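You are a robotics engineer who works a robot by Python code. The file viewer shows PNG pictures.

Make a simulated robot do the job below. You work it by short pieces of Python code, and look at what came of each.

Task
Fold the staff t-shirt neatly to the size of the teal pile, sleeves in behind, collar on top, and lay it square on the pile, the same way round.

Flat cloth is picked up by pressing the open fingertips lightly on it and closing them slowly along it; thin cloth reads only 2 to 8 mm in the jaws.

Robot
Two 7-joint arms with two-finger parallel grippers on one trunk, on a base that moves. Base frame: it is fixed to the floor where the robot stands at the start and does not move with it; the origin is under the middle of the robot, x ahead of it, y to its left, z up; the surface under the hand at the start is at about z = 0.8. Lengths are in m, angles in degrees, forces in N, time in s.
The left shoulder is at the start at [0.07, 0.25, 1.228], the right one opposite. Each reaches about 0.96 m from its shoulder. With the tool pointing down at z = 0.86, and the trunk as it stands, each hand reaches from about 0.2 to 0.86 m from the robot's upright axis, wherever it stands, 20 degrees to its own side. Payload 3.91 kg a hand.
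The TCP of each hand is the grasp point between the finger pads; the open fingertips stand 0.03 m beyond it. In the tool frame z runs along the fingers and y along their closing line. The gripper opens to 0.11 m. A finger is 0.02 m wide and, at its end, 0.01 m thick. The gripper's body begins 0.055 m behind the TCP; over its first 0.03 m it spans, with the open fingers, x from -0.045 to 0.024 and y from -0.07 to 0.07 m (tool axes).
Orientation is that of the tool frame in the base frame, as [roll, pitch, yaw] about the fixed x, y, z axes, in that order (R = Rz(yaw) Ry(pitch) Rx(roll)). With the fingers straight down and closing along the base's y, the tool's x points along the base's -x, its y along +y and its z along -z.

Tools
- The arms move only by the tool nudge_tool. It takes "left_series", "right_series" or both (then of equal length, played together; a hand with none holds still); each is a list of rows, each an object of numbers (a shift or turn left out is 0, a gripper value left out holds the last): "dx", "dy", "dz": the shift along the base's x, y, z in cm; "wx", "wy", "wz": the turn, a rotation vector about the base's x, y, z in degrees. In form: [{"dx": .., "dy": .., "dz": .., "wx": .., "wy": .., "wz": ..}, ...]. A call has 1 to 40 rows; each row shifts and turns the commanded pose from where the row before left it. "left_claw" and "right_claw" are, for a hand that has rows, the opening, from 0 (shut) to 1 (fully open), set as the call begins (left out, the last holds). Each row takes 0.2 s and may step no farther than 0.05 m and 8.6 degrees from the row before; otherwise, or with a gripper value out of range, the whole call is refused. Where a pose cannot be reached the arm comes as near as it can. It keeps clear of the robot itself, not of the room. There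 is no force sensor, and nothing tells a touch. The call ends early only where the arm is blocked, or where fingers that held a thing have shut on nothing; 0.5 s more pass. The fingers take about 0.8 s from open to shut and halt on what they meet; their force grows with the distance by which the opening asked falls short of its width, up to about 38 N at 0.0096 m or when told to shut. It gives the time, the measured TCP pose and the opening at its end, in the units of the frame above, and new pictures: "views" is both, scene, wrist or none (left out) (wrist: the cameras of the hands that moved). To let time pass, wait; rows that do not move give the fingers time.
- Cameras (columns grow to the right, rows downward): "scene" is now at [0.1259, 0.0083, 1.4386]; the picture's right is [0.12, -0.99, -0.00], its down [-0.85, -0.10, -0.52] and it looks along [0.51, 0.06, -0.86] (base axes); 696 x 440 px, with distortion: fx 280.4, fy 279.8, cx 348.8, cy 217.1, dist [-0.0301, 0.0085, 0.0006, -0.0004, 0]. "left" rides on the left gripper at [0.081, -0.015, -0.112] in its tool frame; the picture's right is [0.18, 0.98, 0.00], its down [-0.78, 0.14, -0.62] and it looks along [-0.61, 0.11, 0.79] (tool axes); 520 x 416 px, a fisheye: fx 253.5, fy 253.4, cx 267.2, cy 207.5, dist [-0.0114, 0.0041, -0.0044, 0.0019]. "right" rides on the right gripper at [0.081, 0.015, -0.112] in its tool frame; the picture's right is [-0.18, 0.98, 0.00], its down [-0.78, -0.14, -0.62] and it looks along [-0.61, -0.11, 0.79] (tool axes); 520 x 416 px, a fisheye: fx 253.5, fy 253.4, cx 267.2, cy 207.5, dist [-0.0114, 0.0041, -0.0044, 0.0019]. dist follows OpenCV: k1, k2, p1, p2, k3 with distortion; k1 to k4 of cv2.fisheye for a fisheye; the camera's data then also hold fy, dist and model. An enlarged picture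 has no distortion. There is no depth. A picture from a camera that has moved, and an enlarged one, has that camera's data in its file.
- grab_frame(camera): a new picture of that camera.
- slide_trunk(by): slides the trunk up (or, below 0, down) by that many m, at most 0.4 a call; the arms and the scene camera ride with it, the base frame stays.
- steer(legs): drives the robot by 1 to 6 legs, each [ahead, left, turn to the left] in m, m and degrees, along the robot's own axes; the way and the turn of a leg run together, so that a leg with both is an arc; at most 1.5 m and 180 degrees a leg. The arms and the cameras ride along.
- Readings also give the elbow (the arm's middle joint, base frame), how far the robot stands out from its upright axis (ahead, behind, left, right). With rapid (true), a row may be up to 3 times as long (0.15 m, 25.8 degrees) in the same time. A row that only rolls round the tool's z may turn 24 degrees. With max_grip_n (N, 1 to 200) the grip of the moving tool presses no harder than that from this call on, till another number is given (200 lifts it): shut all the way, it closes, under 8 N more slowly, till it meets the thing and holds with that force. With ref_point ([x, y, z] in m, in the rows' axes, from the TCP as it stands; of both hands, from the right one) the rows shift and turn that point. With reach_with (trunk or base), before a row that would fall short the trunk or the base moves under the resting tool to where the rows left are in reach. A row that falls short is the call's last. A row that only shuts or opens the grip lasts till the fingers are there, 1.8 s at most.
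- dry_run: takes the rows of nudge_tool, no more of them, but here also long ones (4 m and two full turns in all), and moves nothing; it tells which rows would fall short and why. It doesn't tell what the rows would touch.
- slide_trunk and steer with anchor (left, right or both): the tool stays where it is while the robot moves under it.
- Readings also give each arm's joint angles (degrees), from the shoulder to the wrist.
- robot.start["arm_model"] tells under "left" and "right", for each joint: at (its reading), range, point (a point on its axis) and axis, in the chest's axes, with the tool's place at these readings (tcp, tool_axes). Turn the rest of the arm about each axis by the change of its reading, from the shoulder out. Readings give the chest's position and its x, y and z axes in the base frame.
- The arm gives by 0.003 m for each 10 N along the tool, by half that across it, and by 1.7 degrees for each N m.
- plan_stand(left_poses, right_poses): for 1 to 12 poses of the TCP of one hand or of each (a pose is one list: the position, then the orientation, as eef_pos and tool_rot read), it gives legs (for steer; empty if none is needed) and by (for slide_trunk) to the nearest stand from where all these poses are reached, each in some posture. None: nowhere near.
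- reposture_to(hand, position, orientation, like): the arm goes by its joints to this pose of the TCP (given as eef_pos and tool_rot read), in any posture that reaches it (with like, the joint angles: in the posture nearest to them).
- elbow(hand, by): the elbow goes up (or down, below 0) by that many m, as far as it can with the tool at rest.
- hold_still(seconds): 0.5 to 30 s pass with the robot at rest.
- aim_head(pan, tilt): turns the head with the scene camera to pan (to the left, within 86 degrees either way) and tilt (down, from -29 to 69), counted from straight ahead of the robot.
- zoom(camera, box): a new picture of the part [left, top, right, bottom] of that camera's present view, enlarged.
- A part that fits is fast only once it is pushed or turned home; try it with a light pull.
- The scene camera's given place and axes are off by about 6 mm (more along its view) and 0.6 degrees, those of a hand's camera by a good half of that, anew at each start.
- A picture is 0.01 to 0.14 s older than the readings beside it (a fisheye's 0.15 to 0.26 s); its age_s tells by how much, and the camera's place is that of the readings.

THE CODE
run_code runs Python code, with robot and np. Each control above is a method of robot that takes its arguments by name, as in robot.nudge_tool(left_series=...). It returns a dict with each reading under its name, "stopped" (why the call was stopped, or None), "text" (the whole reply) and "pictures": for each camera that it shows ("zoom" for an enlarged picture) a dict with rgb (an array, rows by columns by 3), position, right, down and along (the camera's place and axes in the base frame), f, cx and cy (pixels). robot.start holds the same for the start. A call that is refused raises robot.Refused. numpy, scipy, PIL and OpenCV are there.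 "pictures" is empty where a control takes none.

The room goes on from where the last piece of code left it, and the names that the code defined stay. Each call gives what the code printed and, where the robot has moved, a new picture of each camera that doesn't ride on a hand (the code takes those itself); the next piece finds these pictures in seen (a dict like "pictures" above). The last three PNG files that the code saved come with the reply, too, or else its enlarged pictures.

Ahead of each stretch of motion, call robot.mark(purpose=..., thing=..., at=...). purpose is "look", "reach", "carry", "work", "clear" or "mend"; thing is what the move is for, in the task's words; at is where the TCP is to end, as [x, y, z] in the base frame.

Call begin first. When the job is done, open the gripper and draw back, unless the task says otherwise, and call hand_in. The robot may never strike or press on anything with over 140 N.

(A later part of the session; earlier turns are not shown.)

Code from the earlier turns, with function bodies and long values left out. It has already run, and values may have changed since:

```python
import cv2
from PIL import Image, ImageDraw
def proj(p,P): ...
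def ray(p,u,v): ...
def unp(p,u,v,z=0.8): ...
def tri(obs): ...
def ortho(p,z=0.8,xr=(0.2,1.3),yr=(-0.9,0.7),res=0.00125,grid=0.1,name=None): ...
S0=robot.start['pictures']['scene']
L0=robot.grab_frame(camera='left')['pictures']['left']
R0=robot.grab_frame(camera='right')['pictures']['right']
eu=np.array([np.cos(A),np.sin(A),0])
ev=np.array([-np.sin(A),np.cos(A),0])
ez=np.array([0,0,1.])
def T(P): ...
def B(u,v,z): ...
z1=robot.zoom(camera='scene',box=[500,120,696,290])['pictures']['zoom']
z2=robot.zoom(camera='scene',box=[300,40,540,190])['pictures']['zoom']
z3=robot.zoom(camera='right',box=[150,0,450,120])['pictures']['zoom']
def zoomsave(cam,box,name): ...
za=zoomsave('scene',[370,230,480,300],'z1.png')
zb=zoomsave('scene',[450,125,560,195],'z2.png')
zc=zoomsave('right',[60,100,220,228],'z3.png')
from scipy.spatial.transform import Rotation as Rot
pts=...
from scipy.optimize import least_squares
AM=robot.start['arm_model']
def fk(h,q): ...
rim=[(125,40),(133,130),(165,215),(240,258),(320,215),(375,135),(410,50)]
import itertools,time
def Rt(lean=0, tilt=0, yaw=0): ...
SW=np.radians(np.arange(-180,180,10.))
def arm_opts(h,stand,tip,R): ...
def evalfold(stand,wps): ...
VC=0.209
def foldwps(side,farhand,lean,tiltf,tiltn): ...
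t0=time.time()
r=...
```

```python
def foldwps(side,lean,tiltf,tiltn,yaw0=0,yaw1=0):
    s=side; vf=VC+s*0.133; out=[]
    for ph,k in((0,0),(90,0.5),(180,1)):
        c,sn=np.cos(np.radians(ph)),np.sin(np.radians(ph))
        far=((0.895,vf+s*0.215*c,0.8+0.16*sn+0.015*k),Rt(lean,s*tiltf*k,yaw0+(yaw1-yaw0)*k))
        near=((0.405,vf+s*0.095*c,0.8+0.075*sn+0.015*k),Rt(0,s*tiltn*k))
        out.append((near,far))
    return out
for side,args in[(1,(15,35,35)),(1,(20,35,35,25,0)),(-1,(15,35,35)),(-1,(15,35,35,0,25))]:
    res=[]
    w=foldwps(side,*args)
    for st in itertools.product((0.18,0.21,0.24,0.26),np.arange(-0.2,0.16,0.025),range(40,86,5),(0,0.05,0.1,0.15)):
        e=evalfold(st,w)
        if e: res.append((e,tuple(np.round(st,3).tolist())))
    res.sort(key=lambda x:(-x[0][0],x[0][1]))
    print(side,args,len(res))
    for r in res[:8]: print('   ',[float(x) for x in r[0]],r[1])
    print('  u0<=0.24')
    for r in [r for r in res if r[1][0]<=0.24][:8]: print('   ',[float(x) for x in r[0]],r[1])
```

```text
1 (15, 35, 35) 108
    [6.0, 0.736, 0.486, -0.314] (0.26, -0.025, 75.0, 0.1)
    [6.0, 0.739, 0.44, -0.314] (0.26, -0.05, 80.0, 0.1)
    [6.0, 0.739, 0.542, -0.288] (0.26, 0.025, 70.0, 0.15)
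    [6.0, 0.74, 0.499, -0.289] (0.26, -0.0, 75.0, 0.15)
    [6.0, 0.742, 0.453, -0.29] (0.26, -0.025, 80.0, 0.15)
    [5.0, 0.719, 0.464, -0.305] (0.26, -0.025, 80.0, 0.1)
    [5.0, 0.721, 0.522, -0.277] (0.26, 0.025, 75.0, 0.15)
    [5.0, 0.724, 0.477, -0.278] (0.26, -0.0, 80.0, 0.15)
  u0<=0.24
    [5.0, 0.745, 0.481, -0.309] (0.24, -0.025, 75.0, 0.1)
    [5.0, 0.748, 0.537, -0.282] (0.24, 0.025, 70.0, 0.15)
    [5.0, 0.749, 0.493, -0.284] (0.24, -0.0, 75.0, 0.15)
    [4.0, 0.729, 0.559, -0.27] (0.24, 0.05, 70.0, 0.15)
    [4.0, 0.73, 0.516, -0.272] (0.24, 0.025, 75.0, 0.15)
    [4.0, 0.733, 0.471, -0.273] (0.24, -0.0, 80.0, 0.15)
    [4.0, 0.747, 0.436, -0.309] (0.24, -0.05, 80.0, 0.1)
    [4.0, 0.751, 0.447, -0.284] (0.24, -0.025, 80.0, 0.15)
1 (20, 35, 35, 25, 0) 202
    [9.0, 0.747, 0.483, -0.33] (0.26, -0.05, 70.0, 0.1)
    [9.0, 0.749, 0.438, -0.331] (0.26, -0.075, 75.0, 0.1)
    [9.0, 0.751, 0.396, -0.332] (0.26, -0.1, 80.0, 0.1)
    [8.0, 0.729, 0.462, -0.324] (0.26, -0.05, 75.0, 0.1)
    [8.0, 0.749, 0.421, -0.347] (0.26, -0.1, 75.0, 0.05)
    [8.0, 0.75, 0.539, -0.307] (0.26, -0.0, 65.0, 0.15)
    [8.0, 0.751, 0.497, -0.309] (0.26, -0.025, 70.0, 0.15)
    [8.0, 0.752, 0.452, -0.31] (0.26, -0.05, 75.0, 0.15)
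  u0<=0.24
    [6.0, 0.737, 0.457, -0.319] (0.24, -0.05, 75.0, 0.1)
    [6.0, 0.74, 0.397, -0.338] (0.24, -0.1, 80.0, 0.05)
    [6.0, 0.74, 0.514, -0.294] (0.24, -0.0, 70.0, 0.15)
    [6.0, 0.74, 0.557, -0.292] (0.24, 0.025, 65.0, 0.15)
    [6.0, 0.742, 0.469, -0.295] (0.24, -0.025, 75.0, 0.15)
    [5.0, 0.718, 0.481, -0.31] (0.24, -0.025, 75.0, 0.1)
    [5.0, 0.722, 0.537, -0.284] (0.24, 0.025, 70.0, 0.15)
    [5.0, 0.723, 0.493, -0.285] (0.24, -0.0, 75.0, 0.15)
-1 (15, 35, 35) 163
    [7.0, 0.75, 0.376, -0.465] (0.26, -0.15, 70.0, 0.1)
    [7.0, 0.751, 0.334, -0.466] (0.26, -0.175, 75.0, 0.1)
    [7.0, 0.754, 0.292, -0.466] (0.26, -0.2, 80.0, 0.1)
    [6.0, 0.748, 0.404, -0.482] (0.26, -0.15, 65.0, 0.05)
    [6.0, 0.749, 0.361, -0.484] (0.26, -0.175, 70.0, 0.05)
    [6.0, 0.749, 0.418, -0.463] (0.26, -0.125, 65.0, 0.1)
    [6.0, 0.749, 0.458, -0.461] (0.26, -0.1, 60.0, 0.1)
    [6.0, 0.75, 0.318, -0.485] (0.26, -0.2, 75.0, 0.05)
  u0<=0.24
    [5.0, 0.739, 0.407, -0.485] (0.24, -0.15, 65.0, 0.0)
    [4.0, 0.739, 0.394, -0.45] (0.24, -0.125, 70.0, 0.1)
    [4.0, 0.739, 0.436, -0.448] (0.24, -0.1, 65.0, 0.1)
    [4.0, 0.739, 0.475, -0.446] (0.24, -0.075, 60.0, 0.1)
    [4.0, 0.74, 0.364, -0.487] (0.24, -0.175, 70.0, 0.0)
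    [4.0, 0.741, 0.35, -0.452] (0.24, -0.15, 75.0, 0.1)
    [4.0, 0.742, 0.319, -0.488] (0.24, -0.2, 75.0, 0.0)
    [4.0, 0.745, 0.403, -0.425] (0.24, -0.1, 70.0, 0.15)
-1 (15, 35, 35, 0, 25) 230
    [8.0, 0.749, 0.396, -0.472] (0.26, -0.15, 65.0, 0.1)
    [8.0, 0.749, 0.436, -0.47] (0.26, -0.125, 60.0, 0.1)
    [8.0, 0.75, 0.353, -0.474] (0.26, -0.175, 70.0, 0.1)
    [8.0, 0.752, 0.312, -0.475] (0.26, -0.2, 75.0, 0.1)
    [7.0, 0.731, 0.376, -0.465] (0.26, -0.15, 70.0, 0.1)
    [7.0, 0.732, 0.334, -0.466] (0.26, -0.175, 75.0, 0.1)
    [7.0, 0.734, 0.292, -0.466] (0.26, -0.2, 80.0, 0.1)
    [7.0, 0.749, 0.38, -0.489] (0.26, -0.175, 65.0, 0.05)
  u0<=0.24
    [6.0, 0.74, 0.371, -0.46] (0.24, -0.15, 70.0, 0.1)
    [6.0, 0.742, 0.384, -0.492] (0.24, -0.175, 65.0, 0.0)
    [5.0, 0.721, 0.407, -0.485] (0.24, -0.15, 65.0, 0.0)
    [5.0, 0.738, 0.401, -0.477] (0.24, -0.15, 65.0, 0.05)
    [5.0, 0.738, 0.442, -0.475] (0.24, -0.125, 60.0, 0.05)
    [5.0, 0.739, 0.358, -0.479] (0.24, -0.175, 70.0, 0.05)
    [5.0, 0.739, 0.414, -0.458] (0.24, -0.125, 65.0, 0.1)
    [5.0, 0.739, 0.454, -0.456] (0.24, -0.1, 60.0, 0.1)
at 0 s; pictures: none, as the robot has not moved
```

```python
RT=np.stack([eu,ev,ez],1)   # table->base
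def eul(r): return Rot.from_euler('xyz',r,degrees=True).as_matrix()
cur=dict(robot.start)
def upd(r):
    for k,v in r.items():
        if k not in('pictures','text','stopped'): cur[k]=v
    return r
def pose(h):  # tip pose in table frame
    R=RT.T@eul(cur[h+'_tool_rot']); return T(cur[h+'_eef_pos'])+0.03*R[:,2],R
def stand_now():
    x,y,hd=cur['robot x, y, heading']; p=T([x,y,0]); return (p[0],p[1],hd+20.1,cur['chest position'][2]-1.228)
def Rz(a): return Rot.from_euler('z',a,degrees=True).as_matrix()
def virt(st,tp):
    sn=stand_now(); M=Rz(sn[2]-st[2])
    return M@(np.array(tp[0])-[st[0],st[1],st[3]])+[sn[0],sn[1],sn[3]], M@tp[1]
def rows_from(p0,tps):
    rows=[]; p,R=p0; c=np.array(p)-0.03*R[:,2]
    for q,Q in tps:
        c2=np.array(q)-0.03*Q[:,2]; d=RT@(c2-c)*100; w=RT@Rot.from_matrix(Q@R.T).as_rotvec(degrees=True)
        rows.append(dict(dx=float(d[0]),dy=float(d[1]),dz=float(d[2]),wx=float(w[0]),wy=float(w[1]),wz=float(w[2]))); c,R=c2,Q
    return rows
def vdry(st,Ls,Rs):
    kw={}
    if Ls: kw['left_series']=rows_from(pose('left'),[virt(st,t) for t in Ls])
    if Rs: kw['right_series']=rows_from(pose('right'),[virt(st,t) for t in Rs])
    return robot.dry_run(**kw)['text']
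def interp(a,b,t):
    return np.array(a[0])*(1-t)+np.array(b[0])*t, Rot.from_rotvec(Rot.from_matrix(b[1]@a[1].T).as_rotvec()*t).as_matrix()@a[1]
def sim(h,st,q0,p0,tps,n=12,show=True):
    q=np.array(q0,float); Rb=Rz(st[2]); o=np.array([st[0],st[1],1.228+st[3]]); out=[]
    lim=np.array(AM[h]['range'])
    for tp in tps:
        em=[]
        for t in np.linspace(0,1,n+1)[1:]:
            p,R=interp(p0,tp,t); pc=Rb.T@(p-0.03*R[:,2]-o); Rc=Rb.T@R
            for it in range(3):
                x,Q,P=fk(h,q); e=np.r_[pc-x,0.3*Rot.from_matrix(Rc@Q.T).as_rotvec()]
                J=np.zeros((6,7))
                for i in range(7):
                    qq=q.copy();qq[i]+=0.1; x2,Q2,_=fk(h,qq); J[:,i]=np.r_[x2-x,0.3*Rot.from_matrix(Q2@Q.T).as_rotvec()]/np.radians(0.1)
                q=np.clip(q+np.degrees(J.T@np.linalg.solve(J@J.T+1e-4*np.eye(6),e)),lim[:,0],lim[:,1])
            em.append(Rb@fk(h,q)[2][3]+o)
        p0=tp; em=np.array(em)
        if show: print(h,np.round(q),'elbow',np.round(em[-1],3),'v range',em[:,1].min().round(3),em[:,1].max().round(3),'err',np.linalg.norm(e).round(3))
    return q
def unvirt(st,tp):
    sn=stand_now(); M=Rz(st[2]-sn[2])
    return M@(np.array(tp[0])-[sn[0],sn[1],sn[3]])+[st[0],st[1],st[3]], M@tp[1]
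for st,side,args in[((0.25,-0.02,70,0.1),1,(20,35,35,20,0)),((0.25,-0.02,70,0.0),1,(20,35,35,20,0)),((0.25,-0.12,65,0.1),-1,(15,35,35,0,20)),((0.25,-0.14,65,0.0),-1,(15,35,35,0,20))]:
    w=foldwps(side,*args); print(st,side)
    Ls=[(np.array(w[0][0][0])+[0,0,.12],w[0][0][1])]+[x[0] for x in w]; Rs=[(np.array(w[0][1][0])+[0,0,.12],w[0][1][1])]+[x[1] for x in w]
    print(vdry(st,Ls,Rs))
    for h,S in(('left',Ls),('right',Rs)):
        sim(h,st,cur[h+'_joint angles'],unvirt(st,pose(h)),S)
        for tp in S[1:]:
            a=arm_opts(h,st,*tp); print('     ',None if a is None else (np.degrees(SW[a['ok']]).round(),a['D'].round(3)))
```

```text
(0.25, -0.02, 70, 0.1) 1
right hand would fall short: row 4 (row 4: joint 5 at its end (1 is at the shoulder); short by 0.111 m and 9.0 degrees; another posture of the arm reaches the last pose; with reach_with the robot looks for a place from which the rows are in reach)
left [ 53.  19. -76. 102.  57. -97.   6.] elbow [0.037 0.459 1.105] v range 0.459 0.484 err 0.0
left [ 47.  18. -81.  90.  49. -85.   1.] elbow [0.037 0.429 1.065] v range 0.429 0.457 err 0.0
left [  47.   13.  -89.  112.   32. -104.   23.] elbow [0.067 0.425 1.062] v range 0.425 0.429 err 0.0
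left [  39.    3. -108.  106.    9. -112.   37.] elbow [0.123 0.36  1.014] v range 0.36 0.421 err 0.0
      (array([-80., -70., -60., -50., -40., -30., -20., -10.,   0.,  10.,  20.,  30.,  40.,  50.,  60.]), np.float64(0.571))
      (array([-50., -40., -30., -20., -10.,   0.,  10.,  20.,  30.,  40.]), np.float64(0.461))
      (array([-80., -70., -30., -20.]), np.float64(0.496))
right [  76.   37.  -97.   60. -113.   67.  -98.] elbow [0.829 0.181 1.247] v range 0.026 0.181 err 0.0
right [  66.   28.  -98.   43. -113.   56. -102.] elbow [0.782 0.207 1.181] v range 0.182 0.207 err 0.0
right [  73.   76.  -97.  110. -132.   59.  -67.] elbow [ 0.905 -0.069  1.292] v range -0.069 0.182 err 0.0
right [  45.   89. -111.  116. -164.   38.    6.] elbow [ 0.887 -0.168  1.305] v range -0.168 -0.085 err 0.233
      (array([-90., -80., -70., -60., -50., -40., -30., -20., -10.,   0.,  10.,  20.,  30.,  40.,  50.,  60.]), np.float64(0.731))
      (array([-90., -80., -70., -60., -50., -40., -30., -20., -10.,   0.,  10.,  20.,  30.,  40.,  50.,  60.]), np.float64(0.472))
      (array([-80., -70., -60., -50., -40., -30., -20., -10.,   0.,  10.,  20.,  30.,  40.,  50.,  60.]), np.float64(0.467))
(0.25, -0.02, 70, 0.0) 1
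every row is in reach
left [  60.   19.  -70.  107.   65. -106.   10.] elbow [0.05  0.482 1.044] v range 0.482 0.488 err 0.0
left [ 52.  19. -77. 100.  55. -95.   5.] elbow [0.036 0.455 0.999] v range 0.455 0.48 err 0.0
left [  55.   12.  -84.  120.   43. -114.   27.] elbow [0.093 0.456 1.007] v range 0.456 0.458 err 0.0
left [  58.   -4. -112.  117.   33. -115.   53.] elbow [0.195 0.425 1.013] v range 0.425 0.453 err 0.022
      (array([-40., -30., -20., -10.,   0.,  10.,  20.,  30.,  40.,  50.,  60.]), np.float64(0.524))
      (array([-20., -10.,   0.,  10.,  20.,  30.,  40.]), np.float64(0.419))
      None
right [  84.   41.  -96.   67. -111.   76.  -99.] elbow [0.846 0.167 1.194] v range 0.027 0.167 err 0.0
right [  74.   36.  -97.   58. -113.   65.  -99.] elbow [0.823 0.184 1.137] v range 0.168 0.184 err 0.0
right [  83.   79.  -94.  115. -122.   69.  -74.] elbow [ 0.905 -0.089  1.217] v range -0.089 0.161 err 0.0
right [  81.  106. -130.  124. -164.   30.  -31.] elbow [ 0.839 -0.268  1.231] v range -0.268 -0.109 err 0.071
      (array([-90., -80., -70., -60., -50., -40., -30., -20., -10.,   0.,  10.,  20.,  30.,  40.,  50.,  60.]), np.float64(0.693))
      (array([-50., -40., -30., -20., -10.,   0.,  10.,  20.,  30.,  40.,  50.,  60.]), np.float64(0.447))
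      (array([-30., -20., -10.,   0.,  60.]), np.float64(0.4))
(0.25, -0.12, 65, 0.1) -1
left hand would fall short: row 1, 2, 3 (row 1: the arm would meet the robot's body; short by 0.05 m and 5.0 degrees; another posture of the arm reaches the last pose; with reach_with the robot looks for a place from which the rows are in reach)
left [  40.   -3.  -99.  122.   44. -110.   55.] elbow [0.194 0.262 1.024] v range 0.262 0.407 err 0.0
left [  37.    2. -107.  110.   35.  -95.   50.] elbow [0.157 0.256 1.005] v range 0.256 0.263 err 0.0
left [ 45.  15. -90. 117.  60. -89.  34.] elbow [0.09  0.333 1.052] v range 0.264 0.333 err 0.0
left [ 43.  22. -83.  95.  81. -80.   3.] elbow [0.041 0.336 1.053] v range 0.334 0.338 err 0.0
      (array([-80., -70., -60., -50., -40., -30.]), np.float64(0.474))
      (array([-60., -50., -40., -30., -20., -10.,   0.,  10.,  20.,  30.,  40.]), np.float64(0.436))
      (array([-60., -50., -40., -30., -20., -10.,   0.,  10.,  20.,  30.,  40.,  50.,  60.]), np.float64(0.547))
right [  78.  111. -118.  126. -130.   56.  -84.] elbow [ 0.797 -0.439  1.346] v range -0.439 -0.17 err 0.0
right [  76.   94. -136.  113. -145.   41.  -62.] elbow [ 0.86  -0.349  1.317] v range -0.434 -0.349 err 0.0
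right [  93.   72. -119.  110. -109.   84.  -85.] elbow [ 0.903 -0.2    1.327] v range -0.346 -0.2 err 0.0
right [  72.   23. -117.   42.  -93.   84. -115.] elbow [0.783 0.094 1.205] v range -0.172 0.094 err 0.0
      (array([-80., -70., -60., -50., -40., -30., -20., -10.,   0.,  10.,  20.,  30.,  40.,  50.,  60.]), np.float64(0.46))
      (array([-10.,   0.,  10.,  20.,  30.,  40.,  50.,  60.]), np.float64(0.473))
      (array([-90., -80., -70., -60., -50., -40., -30., -20., -10.,   0.,  10.,  20.,  30.,  40.,  50.,  60.]), np.float64(0.734))
(0.25, -0.14, 65, 0.0) -1
left hand would fall short: row 1, 2, 3 (row 1: the arm would meet the robot's body; short by 0.082 m and 9.0 degrees; another posture of the arm reaches the last pose; with reach_with the robot looks for a place from which the rows are in reach)
left [  54.   -7.  -91.  129.   63. -114.   66.] elbow [0.249 0.285 0.997] v range 0.285 0.389 err 0.0
left [  49.   -1. -105.  121.   49. -101.   59.] elbow [0.202 0.286 0.965] v range 0.286 0.288 err 0.0
left [ 55.  15. -84. 124.  73. -93.  41.] elbow [0.113 0.354 1.008] v range 0.294 0.354 err 0.0
left [ 50.  25. -79. 104.  88. -86.  10.] elbow [0.038 0.349 0.993] v range 0.349 0.355 err 0.0
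      None
      (array([-40., -30., -20., -10.,   0.,  10.,  20.,  30.,  40.,  50.]), np.float64(0.397))
      (array([-40., -30., -20., -10.,   0.,  10.,  20.,  30.,  40.,  50.,  60.]), np.float64(0.503))
right [  86.  117. -106.  132. -117.   73.  -94.] elbow [ 0.767 -0.488  1.235] v range -0.488 -0.188 err 0.0
right [  83.  106. -125.  123. -132.   57.  -81.] elbow [ 0.814 -0.439  1.228] v range -0.486 -0.439 err 0.0
right [  97.   74. -107.  112. -103.   97.  -89.] elbow [ 0.902 -0.229  1.239] v range -0.428 -0.229 err 0.0
right [  79.   28. -110.   51.  -96.   94. -114.] elbow [0.81  0.062 1.156] v range -0.203 0.062 err 0.0
      (array([-30., -20., -10.,   0.,  60.]), np.float64(0.4))
      (array([ 0., 10., 20., 30., 40., 50., 60.]), np.float64(0.464))
      (array([-20., -10.,   0.,  10.,  20.,  30.,  40.,  50.,  60.]), np.float64(0.711))
at 0 s; pictures: scene
```

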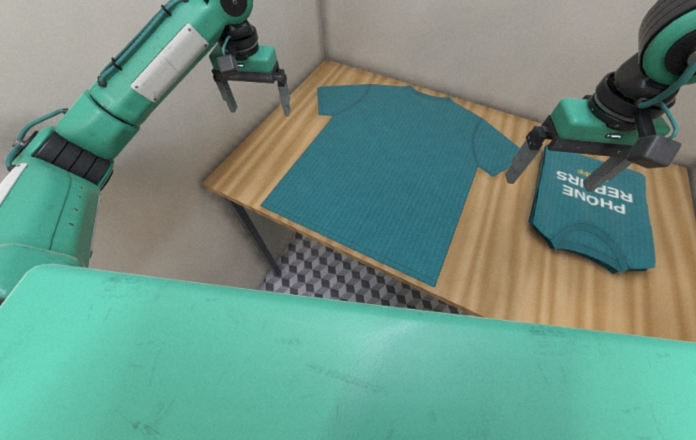

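```python
def foldpath(side,lean,tiltf,tiltn,yaw0=0,yaw1=0,leann=0,n=6):
    s=side; vf=VC+s*0.133; Ls=[];Rs=[]
    for k in np.linspace(0,1,n+1):
        c,sn=np.cos(np.pi*k),np.sin(np.pi*k)
        Rs.append((np.array((0.895,vf+s*0.215*c,0.8+0.16*sn+0.015*k)),Rt(lean,s*tiltf*k,yaw0+(yaw1-yaw0)*k)))
        Ls.append((np.array((0.405,vf+s*0.095*c,0.8+0.075*sn+0.015*k)),Rt(leann,s*tiltn*k)))
    Ls=[(Ls[0][0]+[0,0,.1],Ls[0][1])]+Ls; Rs=[(Rs[0][0]+[0,0,.1],Rs[0][1])]+Rs
    return Ls,Rs
import re
t0=time.time()
Ls,Rs=foldpath(-1,15,25,35,0,20)
for st in [(0.24,v,p,dz) for dz in(0,0.1) for v in(-0.15,-0.19,-0.23) for p in(55,65,75)]:
    tx=vdry(st,Ls,Rs); print(st,re.sub(r'; (another|with reach|no clear)[^)]*','',tx).replace('\n',' | ')[:330])
print(time.time()-t0)
```

```text
(0.24, -0.15, 55, 0) left hand would fall short: row 1, 2, 3 (row 1: the arm would meet the robot's body; short by 0.055 m and 6.0 degrees)
(0.24, -0.15, 65, 0) left hand would fall short: row 1, 2, 3 (row 1: the arm would meet the robot's body; short by 0.063 m and 7.0 degrees)
(0.24, -0.15, 75, 0) left hand would fall short: row 1, 2, 3 (row 1: the arm would meet the robot's body; short by 0.077 m and 10.0 degrees)
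(0.24, -0.19, 55, 0) left hand would fall short: row 1, 2 (row 1: the arm would meet the robot's body; short by 0.004 m and 0.0 degrees)
(0.24, -0.19, 65, 0) every row is in reach
(0.24, -0.19, 75, 0) left hand would fall short: row 1, 2 (row 1: the arm would meet the robot's body; short by 0.01 m and 1.0 degrees)
(0.24, -0.23, 55, 0) right hand would fall short: row 8 (row 8: joint 4 at its end (1 is at the shoulder); short by 0.039 m and 2.0 degrees; the last pose is in reach with the trunk moved by -0.15 m)
(0.24, -0.23, 65, 0) every row is in reach
(0.24, -0.23, 75, 0) every row is in reach
(0.24, -0.15, 55, 0.1) every row is in reach
(0.24, -0.15, 65, 0.1) left hand would fall short: row 1 (row 1: the arm would meet the robot's body; short by 0.006 m and 1.0 degrees)
(0.24, -0.15, 75, 0.1) left hand would fall short: row 1, 2, 3 (row 1: the arm would meet the robot's body; short by 0.035 m and 4.0 degrees)
(0.24, -0.19, 55, 0.1) right hand would fall short: row 8 (row 8: joint 4 at its end (1 is at the shoulder); short by 0.032 m and 2.0 degrees; the last pose is in reach with the trunk moved by -0.1 m)
(0.24, -0.19, 65, 0.1) every row is in reach
(0.24, -0.19, 75, 0.1) every row is in reach
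(0.24, -0.23, 55, 0.1) right hand would fall short: row 8 (row 8: joint 4 at its end (1 is at the shoulder); short by 0.078 m and 5.0 degrees; the last pose is in reach with the trunk moved by -0.25 m)
(0.24, -0.23, 65, 0.1) right hand would fall short: row 8 (row 8: the arm is stretched; short by 0.022 m and 1.0 degrees; the last pose is in reach with the trunk moved by -0.05 m)
(0.24, -0.23, 75, 0.1) every row is in reach
4.265592336654663
at 0 s; pictures: scene
```

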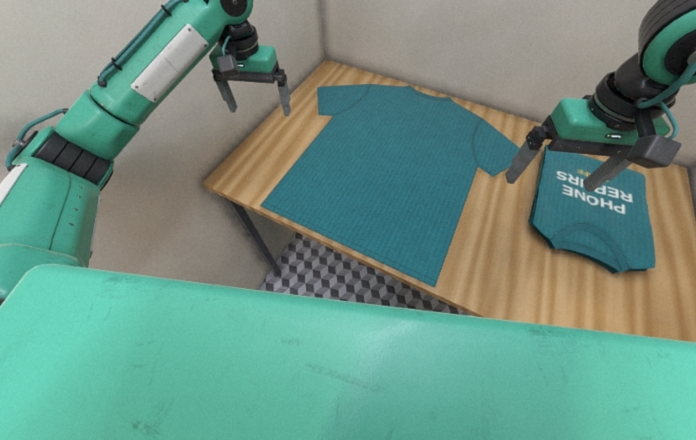

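```python
def short(tx): return re.sub(r'; (another|with reach|no clear|the last)[^)]*','',tx).replace('\n',' | ')[:260]
Ls,Rs=foldpath(-1,15,30,35,0,20)
for st in [(0.24,v,p,dz) for dz in(0,0.05) for v in(-0.19,-0.21,-0.23) for p in(68,)]:
    print(st,short(vdry(st,Ls,Rs)))
Ls,Rs=foldpath(1,15,30,35,20,0)
for st in [(0.25,v,p,dz) for dz in(0,0.05) for v in(-0.06,-0.02,0.02) for p in(60,68,)]:
    print(st,short(vdry(st,Ls,Rs)))
print(robot.plan_stand(right_poses=[[0.9,-0.9,0.9,180,0,180]])['text'])
```

```text
(0.24, -0.19, 68, 0) every row is in reach
(0.24, -0.21, 68, 0) every row is in reach
(0.24, -0.23, 68, 0) every row is in reach
(0.24, -0.19, 68, 0.05) every row is in reach
(0.24, -0.21, 68, 0.05) every row is in reach
(0.24, -0.23, 68, 0.05) right hand would fall short: row 8 (row 8: the arm is stretched; short by 0.004 m and 0.0 degrees)
(0.25, -0.06, 60, 0) right hand would fall short: row 2 (row 2: joint 4 at its end (1 is at the shoulder); short by 0.012 m and 0.0 degrees)
(0.25, -0.06, 68, 0) every row is in reach
(0.25, -0.02, 60, 0) every row is in reach
(0.25, -0.02, 68, 0) every row is in reach
(0.25, 0.02, 60, 0) left hand would fall short: row 8 (row 8: the arm would meet the robot's body; short by 0.041 m and 6.0 degrees)
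(0.25, 0.02, 68, 0) left hand would fall short: row 7, 8 (row 7: the arm would meet the robot's body; short by 0.012 m and 1.0 degrees)
(0.25, -0.06, 60, 0.05) right hand would fall short: row 2 (row 2: joint 4 at its end (1 is at the shoulder); short by 0.06 m and 0.0 degrees)
(0.25, -0.06, 68, 0.05) every row is in reach
(0.25, -0.02, 60, 0.05) every row is in reach
(0.25, -0.02, 68, 0.05) every row is in reach
(0.25, 0.02, 60, 0.05) every row is in reach
(0.25, 0.02, 68, 0.05) every row is in reach
legs: [[0.225, -0.3, 0.0], [0.0, 0.0, 15.0]]
by: -0.1
at 0 s; pictures: scene
```

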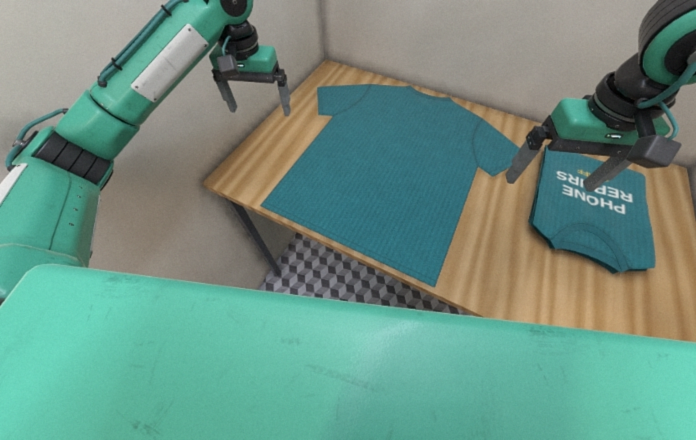

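```python
def leg_to(u,v,psi):
    s=stand_now(); d=Rz(-s[2])@np.array([u-s[0],v-s[1],0]); a=psi-s[2]; h=np.radians(a/2)
    b=Rz(-a/2)@d/(np.sin(h)/h if abs(h)>1e-4 else 1)
    return [float(b[0]),float(b[1]),float(a)]
def status():
    print('t',cur['time'],'stand',np.round(stand_now(),3))
    for h in('left','right'):
        p,R=pose(h); print(h,'tip',p.round(4),'z',R[:,2].round(2),'y',R[:,1].round(2),'gap',cur[h+'_finger_gap'],'elbow',T(cur[h+'_elbow']).round(3),cur[h+'_joint angles'])
lg=leg_to(0.24,-0.21,68); print(lg)
robot.mark(purpose='reach',thing='right sleeve and hem corner of the staff t-shirt',at=B(0.895,-0.139,0.83).tolist())
r=upd(robot.steer(legs=[lg])); print(r['stopped']); status()
r=upd(robot.aim_head(pan=-50,tilt=58)); S1=r['pictures']['scene']
def orthoT(p,z=0.802,ur=(0.3,1.15),vr=(-0.65,0.7),res=0.001,grid=0.1,name=None,marks=()):
    us=np.arange(ur[1],ur[0],-res); vs=np.arange(vr[1],vr[0],-res)
    U,V=np.meshgrid(us,vs,indexing='ij')
    P=U[...,None]*eu+V[...,None]*ev+z*ez
    uv=proj(p,P).astype(np.float32)
    I=Image.fromarray(cv2.remap(p['rgb'],uv[...,0],uv[...,1],cv2.INTER_CUBIC)); D=ImageDraw.Draw(I,'RGBA')
    if grid:
        for x in np.arange(np.ceil(ur[0]/grid)*grid,ur[1],grid):
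            r=(ur[1]-x)/res; D.line([(0,r),(I.width,r)],fill=(255,255,0,60)); D.text((2,r),'%.2f'%x,fill=(255,0,0,255))
        for y in np.arange(np.ceil(vr[0]/grid)*grid,vr[1],grid):
            c=(vr[1]-y)/res; D.line([(c,0),(c,I.height)],fill=(255,255,0,60)); D.text((c,2),'%.2f'%y,fill=(255,0,0,255))
    for m in marks:
        c=(vr[1]-m[1])/res; r=(ur[1]-m[0])/res; D.ellipse([c-3,r-3,c+3,r+3],outline=(255,0,0,255))
    if name: I.save(name)
    return I
MK=[(0.3831,0.456),(0.3789,-0.0376),(0.79,-0.040),(0.7715,-0.0857),(0.906,0.587),(0.771,0.505),(0.791,0.458),(1.0754,0.2827),(1.0765,0.1305),(0.906,-0.169)]
orthoT(S1,name='o1.png',marks=MK)
```

```text
[0.025009162820372185, -0.32635373389380395, 47.8]
None
t 2.7 stand [ 0.23  -0.209 67.5   -0.   ]
left tip [0.2124 0.4579 1.0395] z [-0. -0. -1.] y [-0.93  0.37  0.  ] gap 0.11 elbow [-0.095  0.313  1.109] [65.0, 41.2, -48.9, 98.1, 73.0, -115.4, 46.7]
right tip [0.6389 0.0867 1.0916] z [-0.  0. -1.] y [-0.93  0.38  0.  ] gap 0.11 elbow [ 0.888 -0.187  1.264] [99.8, 62.9, -85.6, 130.1, -78.2, 96.8, -111.9]
at 4 s; pictures: scene, o1.png
```

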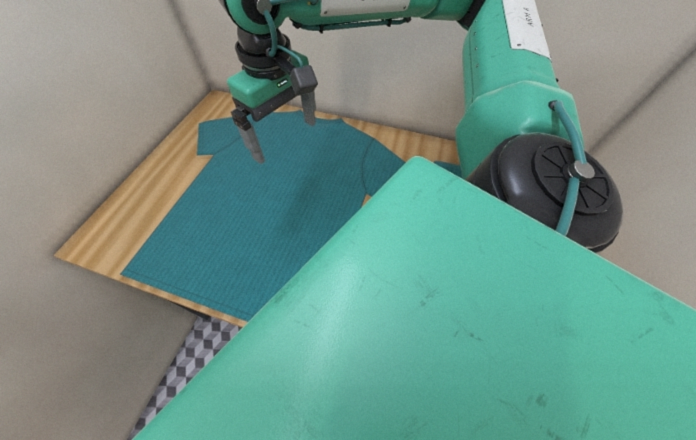

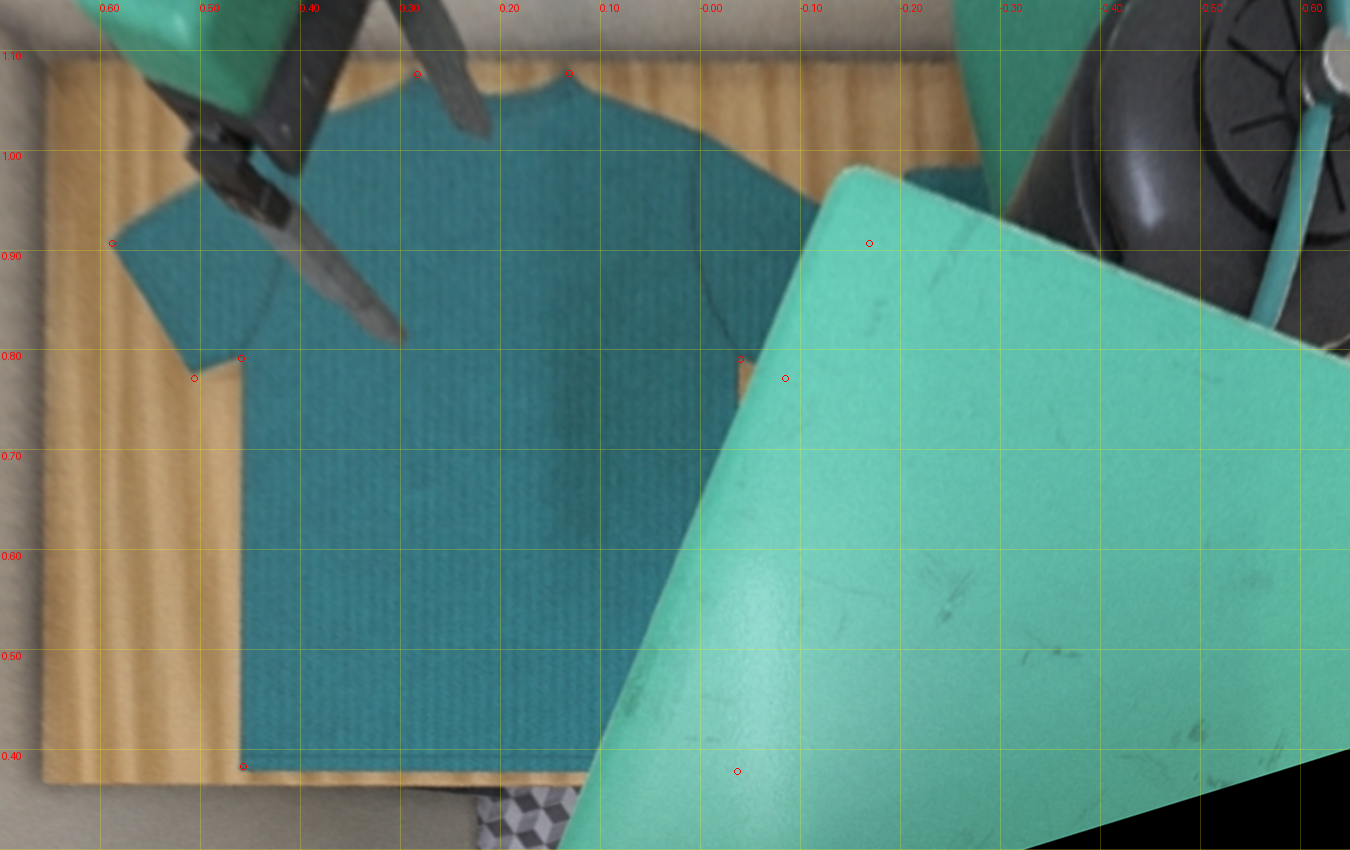

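```python
from scipy.interpolate import CubicSpline, PchipInterpolator
from scipy.spatial.transform import Slerp
cmd={}
def sync(*hs):
    for h in hs or('left','right'): cmd[h]=pose(h)
sync()
def dense(p0,wps,m=400):
    W=[p0]+list(wps); P=np.array([w[0] for w in W],float)
    d=np.linalg.norm(np.diff(P,axis=0),axis=1)+0.002*np.array([np.degrees(Rot.from_matrix(W[i+1][1]@W[i][1].T).magnitude()) for i in range(len(W)-1)])+1e-5
    s=np.r_[0,np.cumsum(d)]/d.sum()
    f=PchipInterpolator(s,P,axis=0); sl=Slerp(s,Rot.from_matrix([w[1] for w in W]))
    return lambda t:(f(t),sl(np.clip(t,0,1)).as_matrix())
def ease(n,a=0.25):
    t=(np.arange(n)+0.5)/n; w=np.minimum(1,np.minimum(t,1-t)/a)*0.8+0.2; return np.cumsum(w)/w.sum()
def plan(L=None,R=None,step=0.04,ang=7.5,nmin=2,fl=None,fr=None):
    fs={}
    if L: fs['left']=dense(cmd['left'],L)
    if R: fs['right']=dense(cmd['right'],R)
    if fl: fs['left']=fl
    if fr: fs['right']=fr
    for n in range(nmin,41):
        ts=ease(n); tp={h:[f(t) for t in ts] for h,f in fs.items()}; rows={h:rows_from(cmd[h],tp[h]) for h in fs}
        if all(np.linalg.norm([r['dx'],r['dy'],r['dz']])<=step*100 and np.linalg.norm([r['wx'],r['wy'],r['wz']])<=ang for h in rows for r in rows[h]): return tp,rows
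    raise Exception('too long')
def go(L=None,R=None,lc=None,rc=None,views=None,dry=False,extra={},**k):
    tp,rows=plan(L,R,**k); kw={h+'_series':rows[h] for h in rows}
    tx=robot.dry_run(**kw)['text']
    if dry or 'every row' not in tx: print('DRY',len(next(iter(rows.values()))),tx); return None
    if lc is not None: kw['left_claw']=lc
    if rc is not None: kw['right_claw']=rc
    if views: kw['views']=views
    r=upd(robot.nudge_tool(**kw,**extra))
    for h in tp: cmd[h]=tp[h][-1]
    if r['stopped']: print('STOPPED',r['stopped']); sync(*tp.keys())
    return r
def P(u,v,z,lean=0,tilt=0,yaw=0): return (np.array([u,v,z],float),Rt(lean,tilt,yaw))
def wrist(r=None,cams=('left','right')):
    out={}
    for c in cams:
        q=robot.grab_frame(camera=c)['pictures'][c]; out[c]=q
        Image.fromarray(q['rgb']).resize((1040,832),Image.LANCZOS).save(c+'.png')
    return out
Lw=[P(0.34,0.19,0.92,0,0,30),P(0.405,-0.015,0.855)]
Rw=[P(0.80,-0.04,0.99,8,0,30),P(0.895,-0.135,0.87,15)]
tp,rows=plan(Lw,Rw); print(len(rows['left']))
st=stand_now()
for h in tp: sim(h,st,cur[h+'_joint angles'],cmd[h],tp[h][3::4]+[tp[h][-1]],n=4)
go(Lw,Rw,dry=True)
```

```text
18
left [  61.   38.  -52.  106.   72. -114.   47.] elbow [-0.08   0.305  1.083] v range 0.305 0.31 err 0.0
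left [  56.   30.  -61.  118.   68. -112.   48.] elbow [-0.034  0.294  1.037] v range 0.294 0.303 err 0.0
left [  52.   18.  -73.  124.   60. -111.   48.] elbow [0.043 0.271 0.995] v range 0.271 0.29 err 0.0
left [  49.    5.  -86.  122.   53. -110.   45.] elbow [0.124 0.232 0.966] v range 0.232 0.264 err 0.0
left [  48.    2.  -89.  121.   52. -110.   44.] elbow [0.143 0.221 0.961] v range 0.221 0.229 err 0.0
right [  98.   73.  -88.  131.  -84.   95. -111.] elbow [ 0.885 -0.263  1.248] v range -0.263 -0.209 err 0.0
right [  93.   90.  -92.  133.  -95.   90. -107.] elbow [ 0.863 -0.378  1.229] v range -0.378 -0.293 err 0.0
right [  87.  101.  -98.  131. -107.   80. -100.] elbow [ 0.83  -0.449  1.229] v range -0.449 -0.399 err 0.0
right [  82.  105. -107.  126. -118.   70.  -88.] elbow [ 0.815 -0.472  1.234] v range -0.472 -0.458 err 0.0
right [  82.  105. -109.  124. -121.   67.  -84.] elbow [ 0.815 -0.472  1.234] v range -0.472 -0.472 err 0.0
DRY 18 every row is in reach
at 4 s; pictures: scene
```

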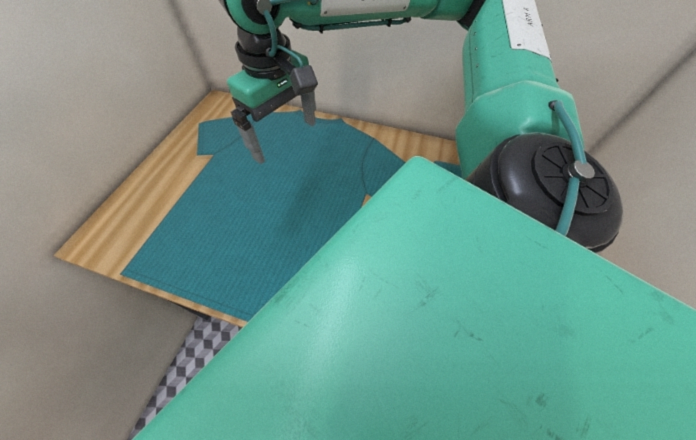

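```python
r=go(Lw,Rw,lc=0.04/0.11,rc=0.04/0.11); status()
W1=wrist()
```

```text
t 9.1 stand [ 0.23  -0.209 67.5   -0.001]
left tip [ 0.4041 -0.0163  0.8554] z [-0.  0. -1.] y [0. 1. 0.] gap 0.0404 elbow [0.17  0.267 1.024] [59.9, 1.4, -97.6, 123.1, 60.2, -99.6, 53.4]
right tip [ 0.894  -0.1363  0.8705] z [ 0.26 -0.   -0.97] y [-0.  1. -0.] gap 0.0404 elbow [ 0.814 -0.476  1.235] [81.9, 106.7, -109.3, 126.2, -121.1, 67.8, -84.1]
at 9 s; pictures: scene, left.png, right.png
```

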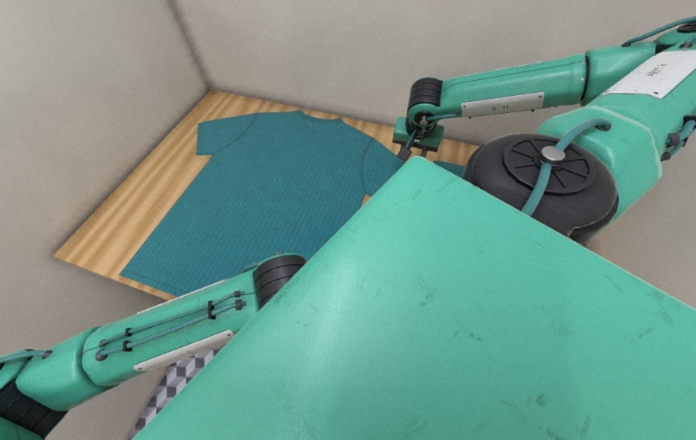

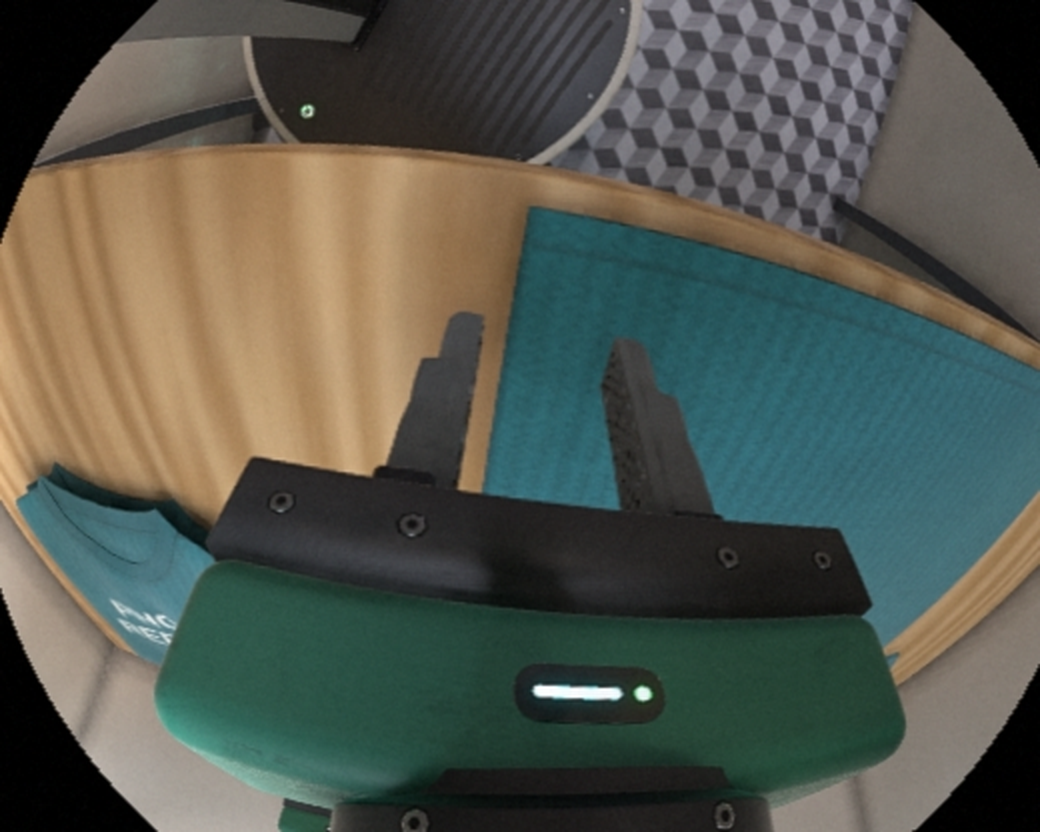

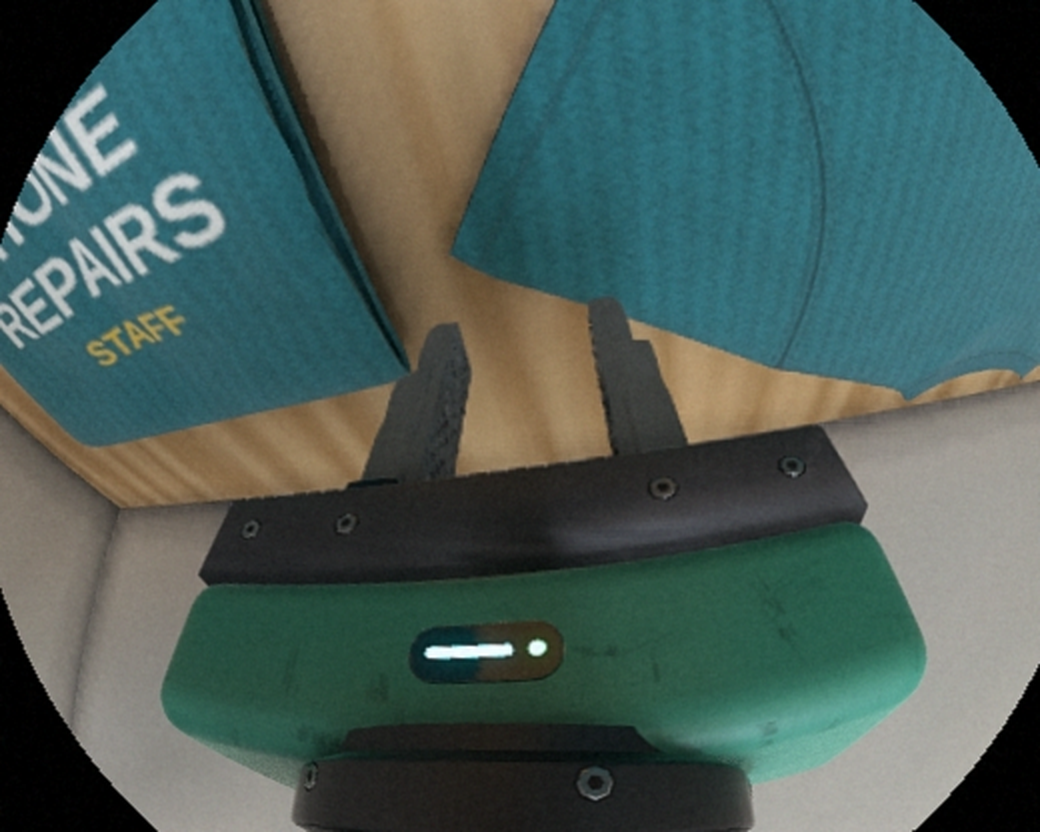

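```python
L1,R1=W1['left'],W1['right']
print('hem',T(unp(L1,529/2,206/2,0.802)),'cuff',T(unp(R1,451/2,255/2,0.802)),'colR',T(unp(R1,908/2,400/2,0.802)),'seamR',T(unp(R1,780/2,368/2,0.802)))
def t3(n,obs):
    X,e=tri(obs); print(n,T(X),np.round(e,4))
t3('hem',[(L1,529/2,206/2),(R0,637/2,59/2)]);t3('hem',[(L1,529/2,206/2),(za,409,358)])
t3('colR',[(R1,908/2,400/2),(z2,431,172)]); t3('seam',[(R1,780/2,368/2),(z2,524,233)])
t3('pileFL',[(R1,408/2,371/2),(z1,281,72)]); t3('pileFR',[(R1,88/2,443/2),(z1,540,143)])
t3('pile colL',[(L1,157/2,510/2),(zc,393,223)]);t3('pile colR',[(L1,40/2,478/2),(zc,200,197)]);t3('pile shR',[(L1,17/2,499/2),(zc,123,236)])
for q,nm in((L1,'left'),(R1,'right')):
    p,R=pose(nm)
    print(nm,[ (proj(q,RT@(p+s*R[:,1]*0.0252))*2).round() for s in(-1,1)])
orthoT(L1,ur=(0.33,0.55),vr=(-0.15,0.15),res=0.0004,grid=0.02,name='o1.png')
orthoT(R1,ur=(0.75,1.12),vr=(-0.3,0.15),res=0.0005,grid=0.02,name='o2.png')
orthoT(R1,z=0.848,ur=(0.55,1.0),vr=(-0.55,-0.1),res=0.0006,grid=0.05,name='o3.png')
```

```text
hem [ 0.3725 -0.0242  0.802 ] cuff [ 0.8974 -0.1714  0.802 ] colR [1.0626 0.1239 0.802 ] seamR [ 1.0053 -0.004   0.802 ]
hem [ 0.3739 -0.0292  0.7858] [0.0061 0.0061]
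hem [ 0.3558 -0.0278  0.8621] [0.0023 0.0023]
colR [1.0723 0.1304 0.8002] [0.0038 0.0038]
seam [ 1.0118 -0.001   0.8006] [0.003 0.003]
pileFL [ 0.9356 -0.2021  0.8318] [0.0015 0.0015]
pileFR [ 0.943  -0.4674  0.8345] [0.0033 0.0033]
pile colL [ 0.5954 -0.264   0.812 ] [0.0067 0.0067]
pile colR [ 0.6001 -0.4108  0.8139] [0.0073 0.0073]
pile shR [ 0.6416 -0.4777  0.8195] [0.0075 0.0075]
left [array([457., 333.]), array([610., 357.])]
right [array([461., 359.]), array([614., 335.])]
at 9 s; pictures: o1.png, o2.png, o3.png
```

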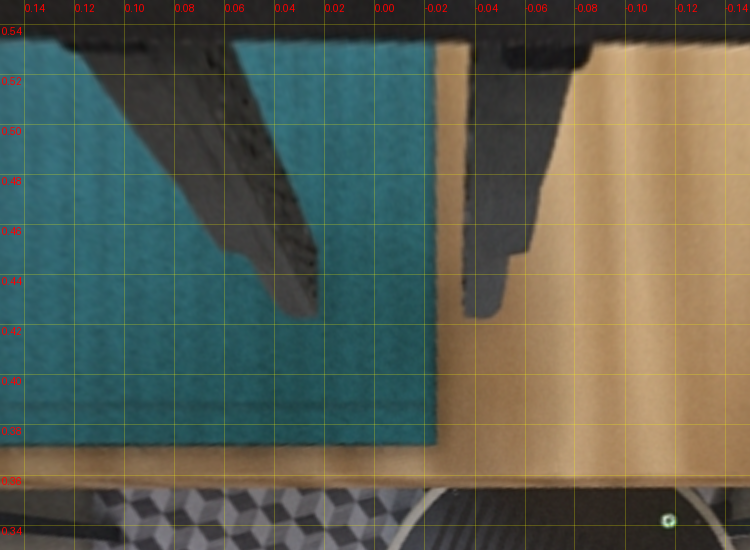

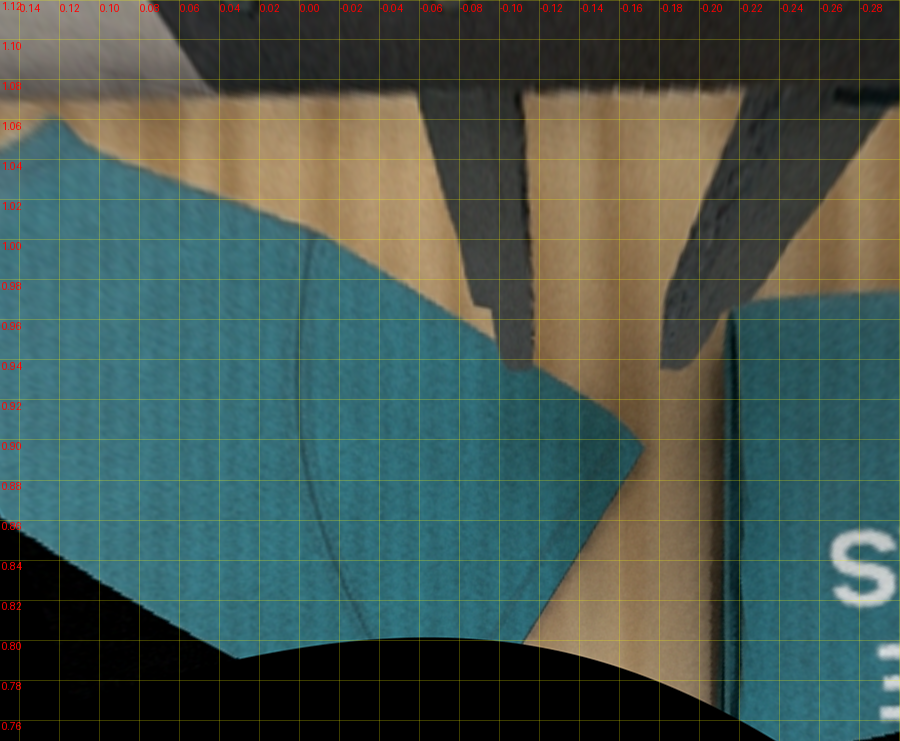

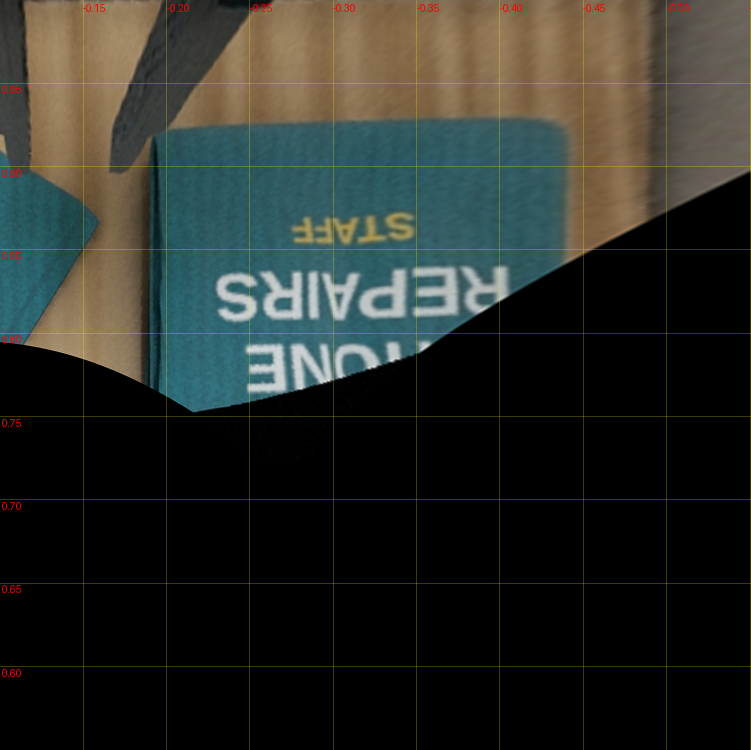

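```python
G=0.055
vL=-0.029+0.007+G/2; vR=-0.168+0.009+G/2
robot.mark(purpose='reach',thing='right sleeve and hem corner of the staff t-shirt',at=B(0.897,vR,0.83).tolist())
r=go([P(0.402,vL,0.825),P(0.402,vL,0.803)],[P(0.897,vR,0.83,3),P(0.897,vR,0.803,0)],lc=G/0.11,rc=G/0.11,step=0.018); status()
W2=wrist()
```

```text
t 10.6 stand [ 0.23  -0.209 67.5   -0.001]
left tip [0.401  0.005  0.8036] z [-0.01  0.   -1.  ] y [0. 1. 0.] gap 0.0554 elbow [0.14  0.268 1.01 ] [57.7, 5.3, -101.6, 119.2, 55.2, -94.0, 48.2]
right tip [ 0.8965 -0.1322  0.8041] z [ 0.  0. -1.] y [-0.  1.  0.] gap 0.0554 elbow [ 0.839 -0.438  1.23 ] [78.5, 100.1, -113.6, 112.7, -103.4, 57.2, -96.3]
at 11 s; pictures: scene, left.png, right.png
```

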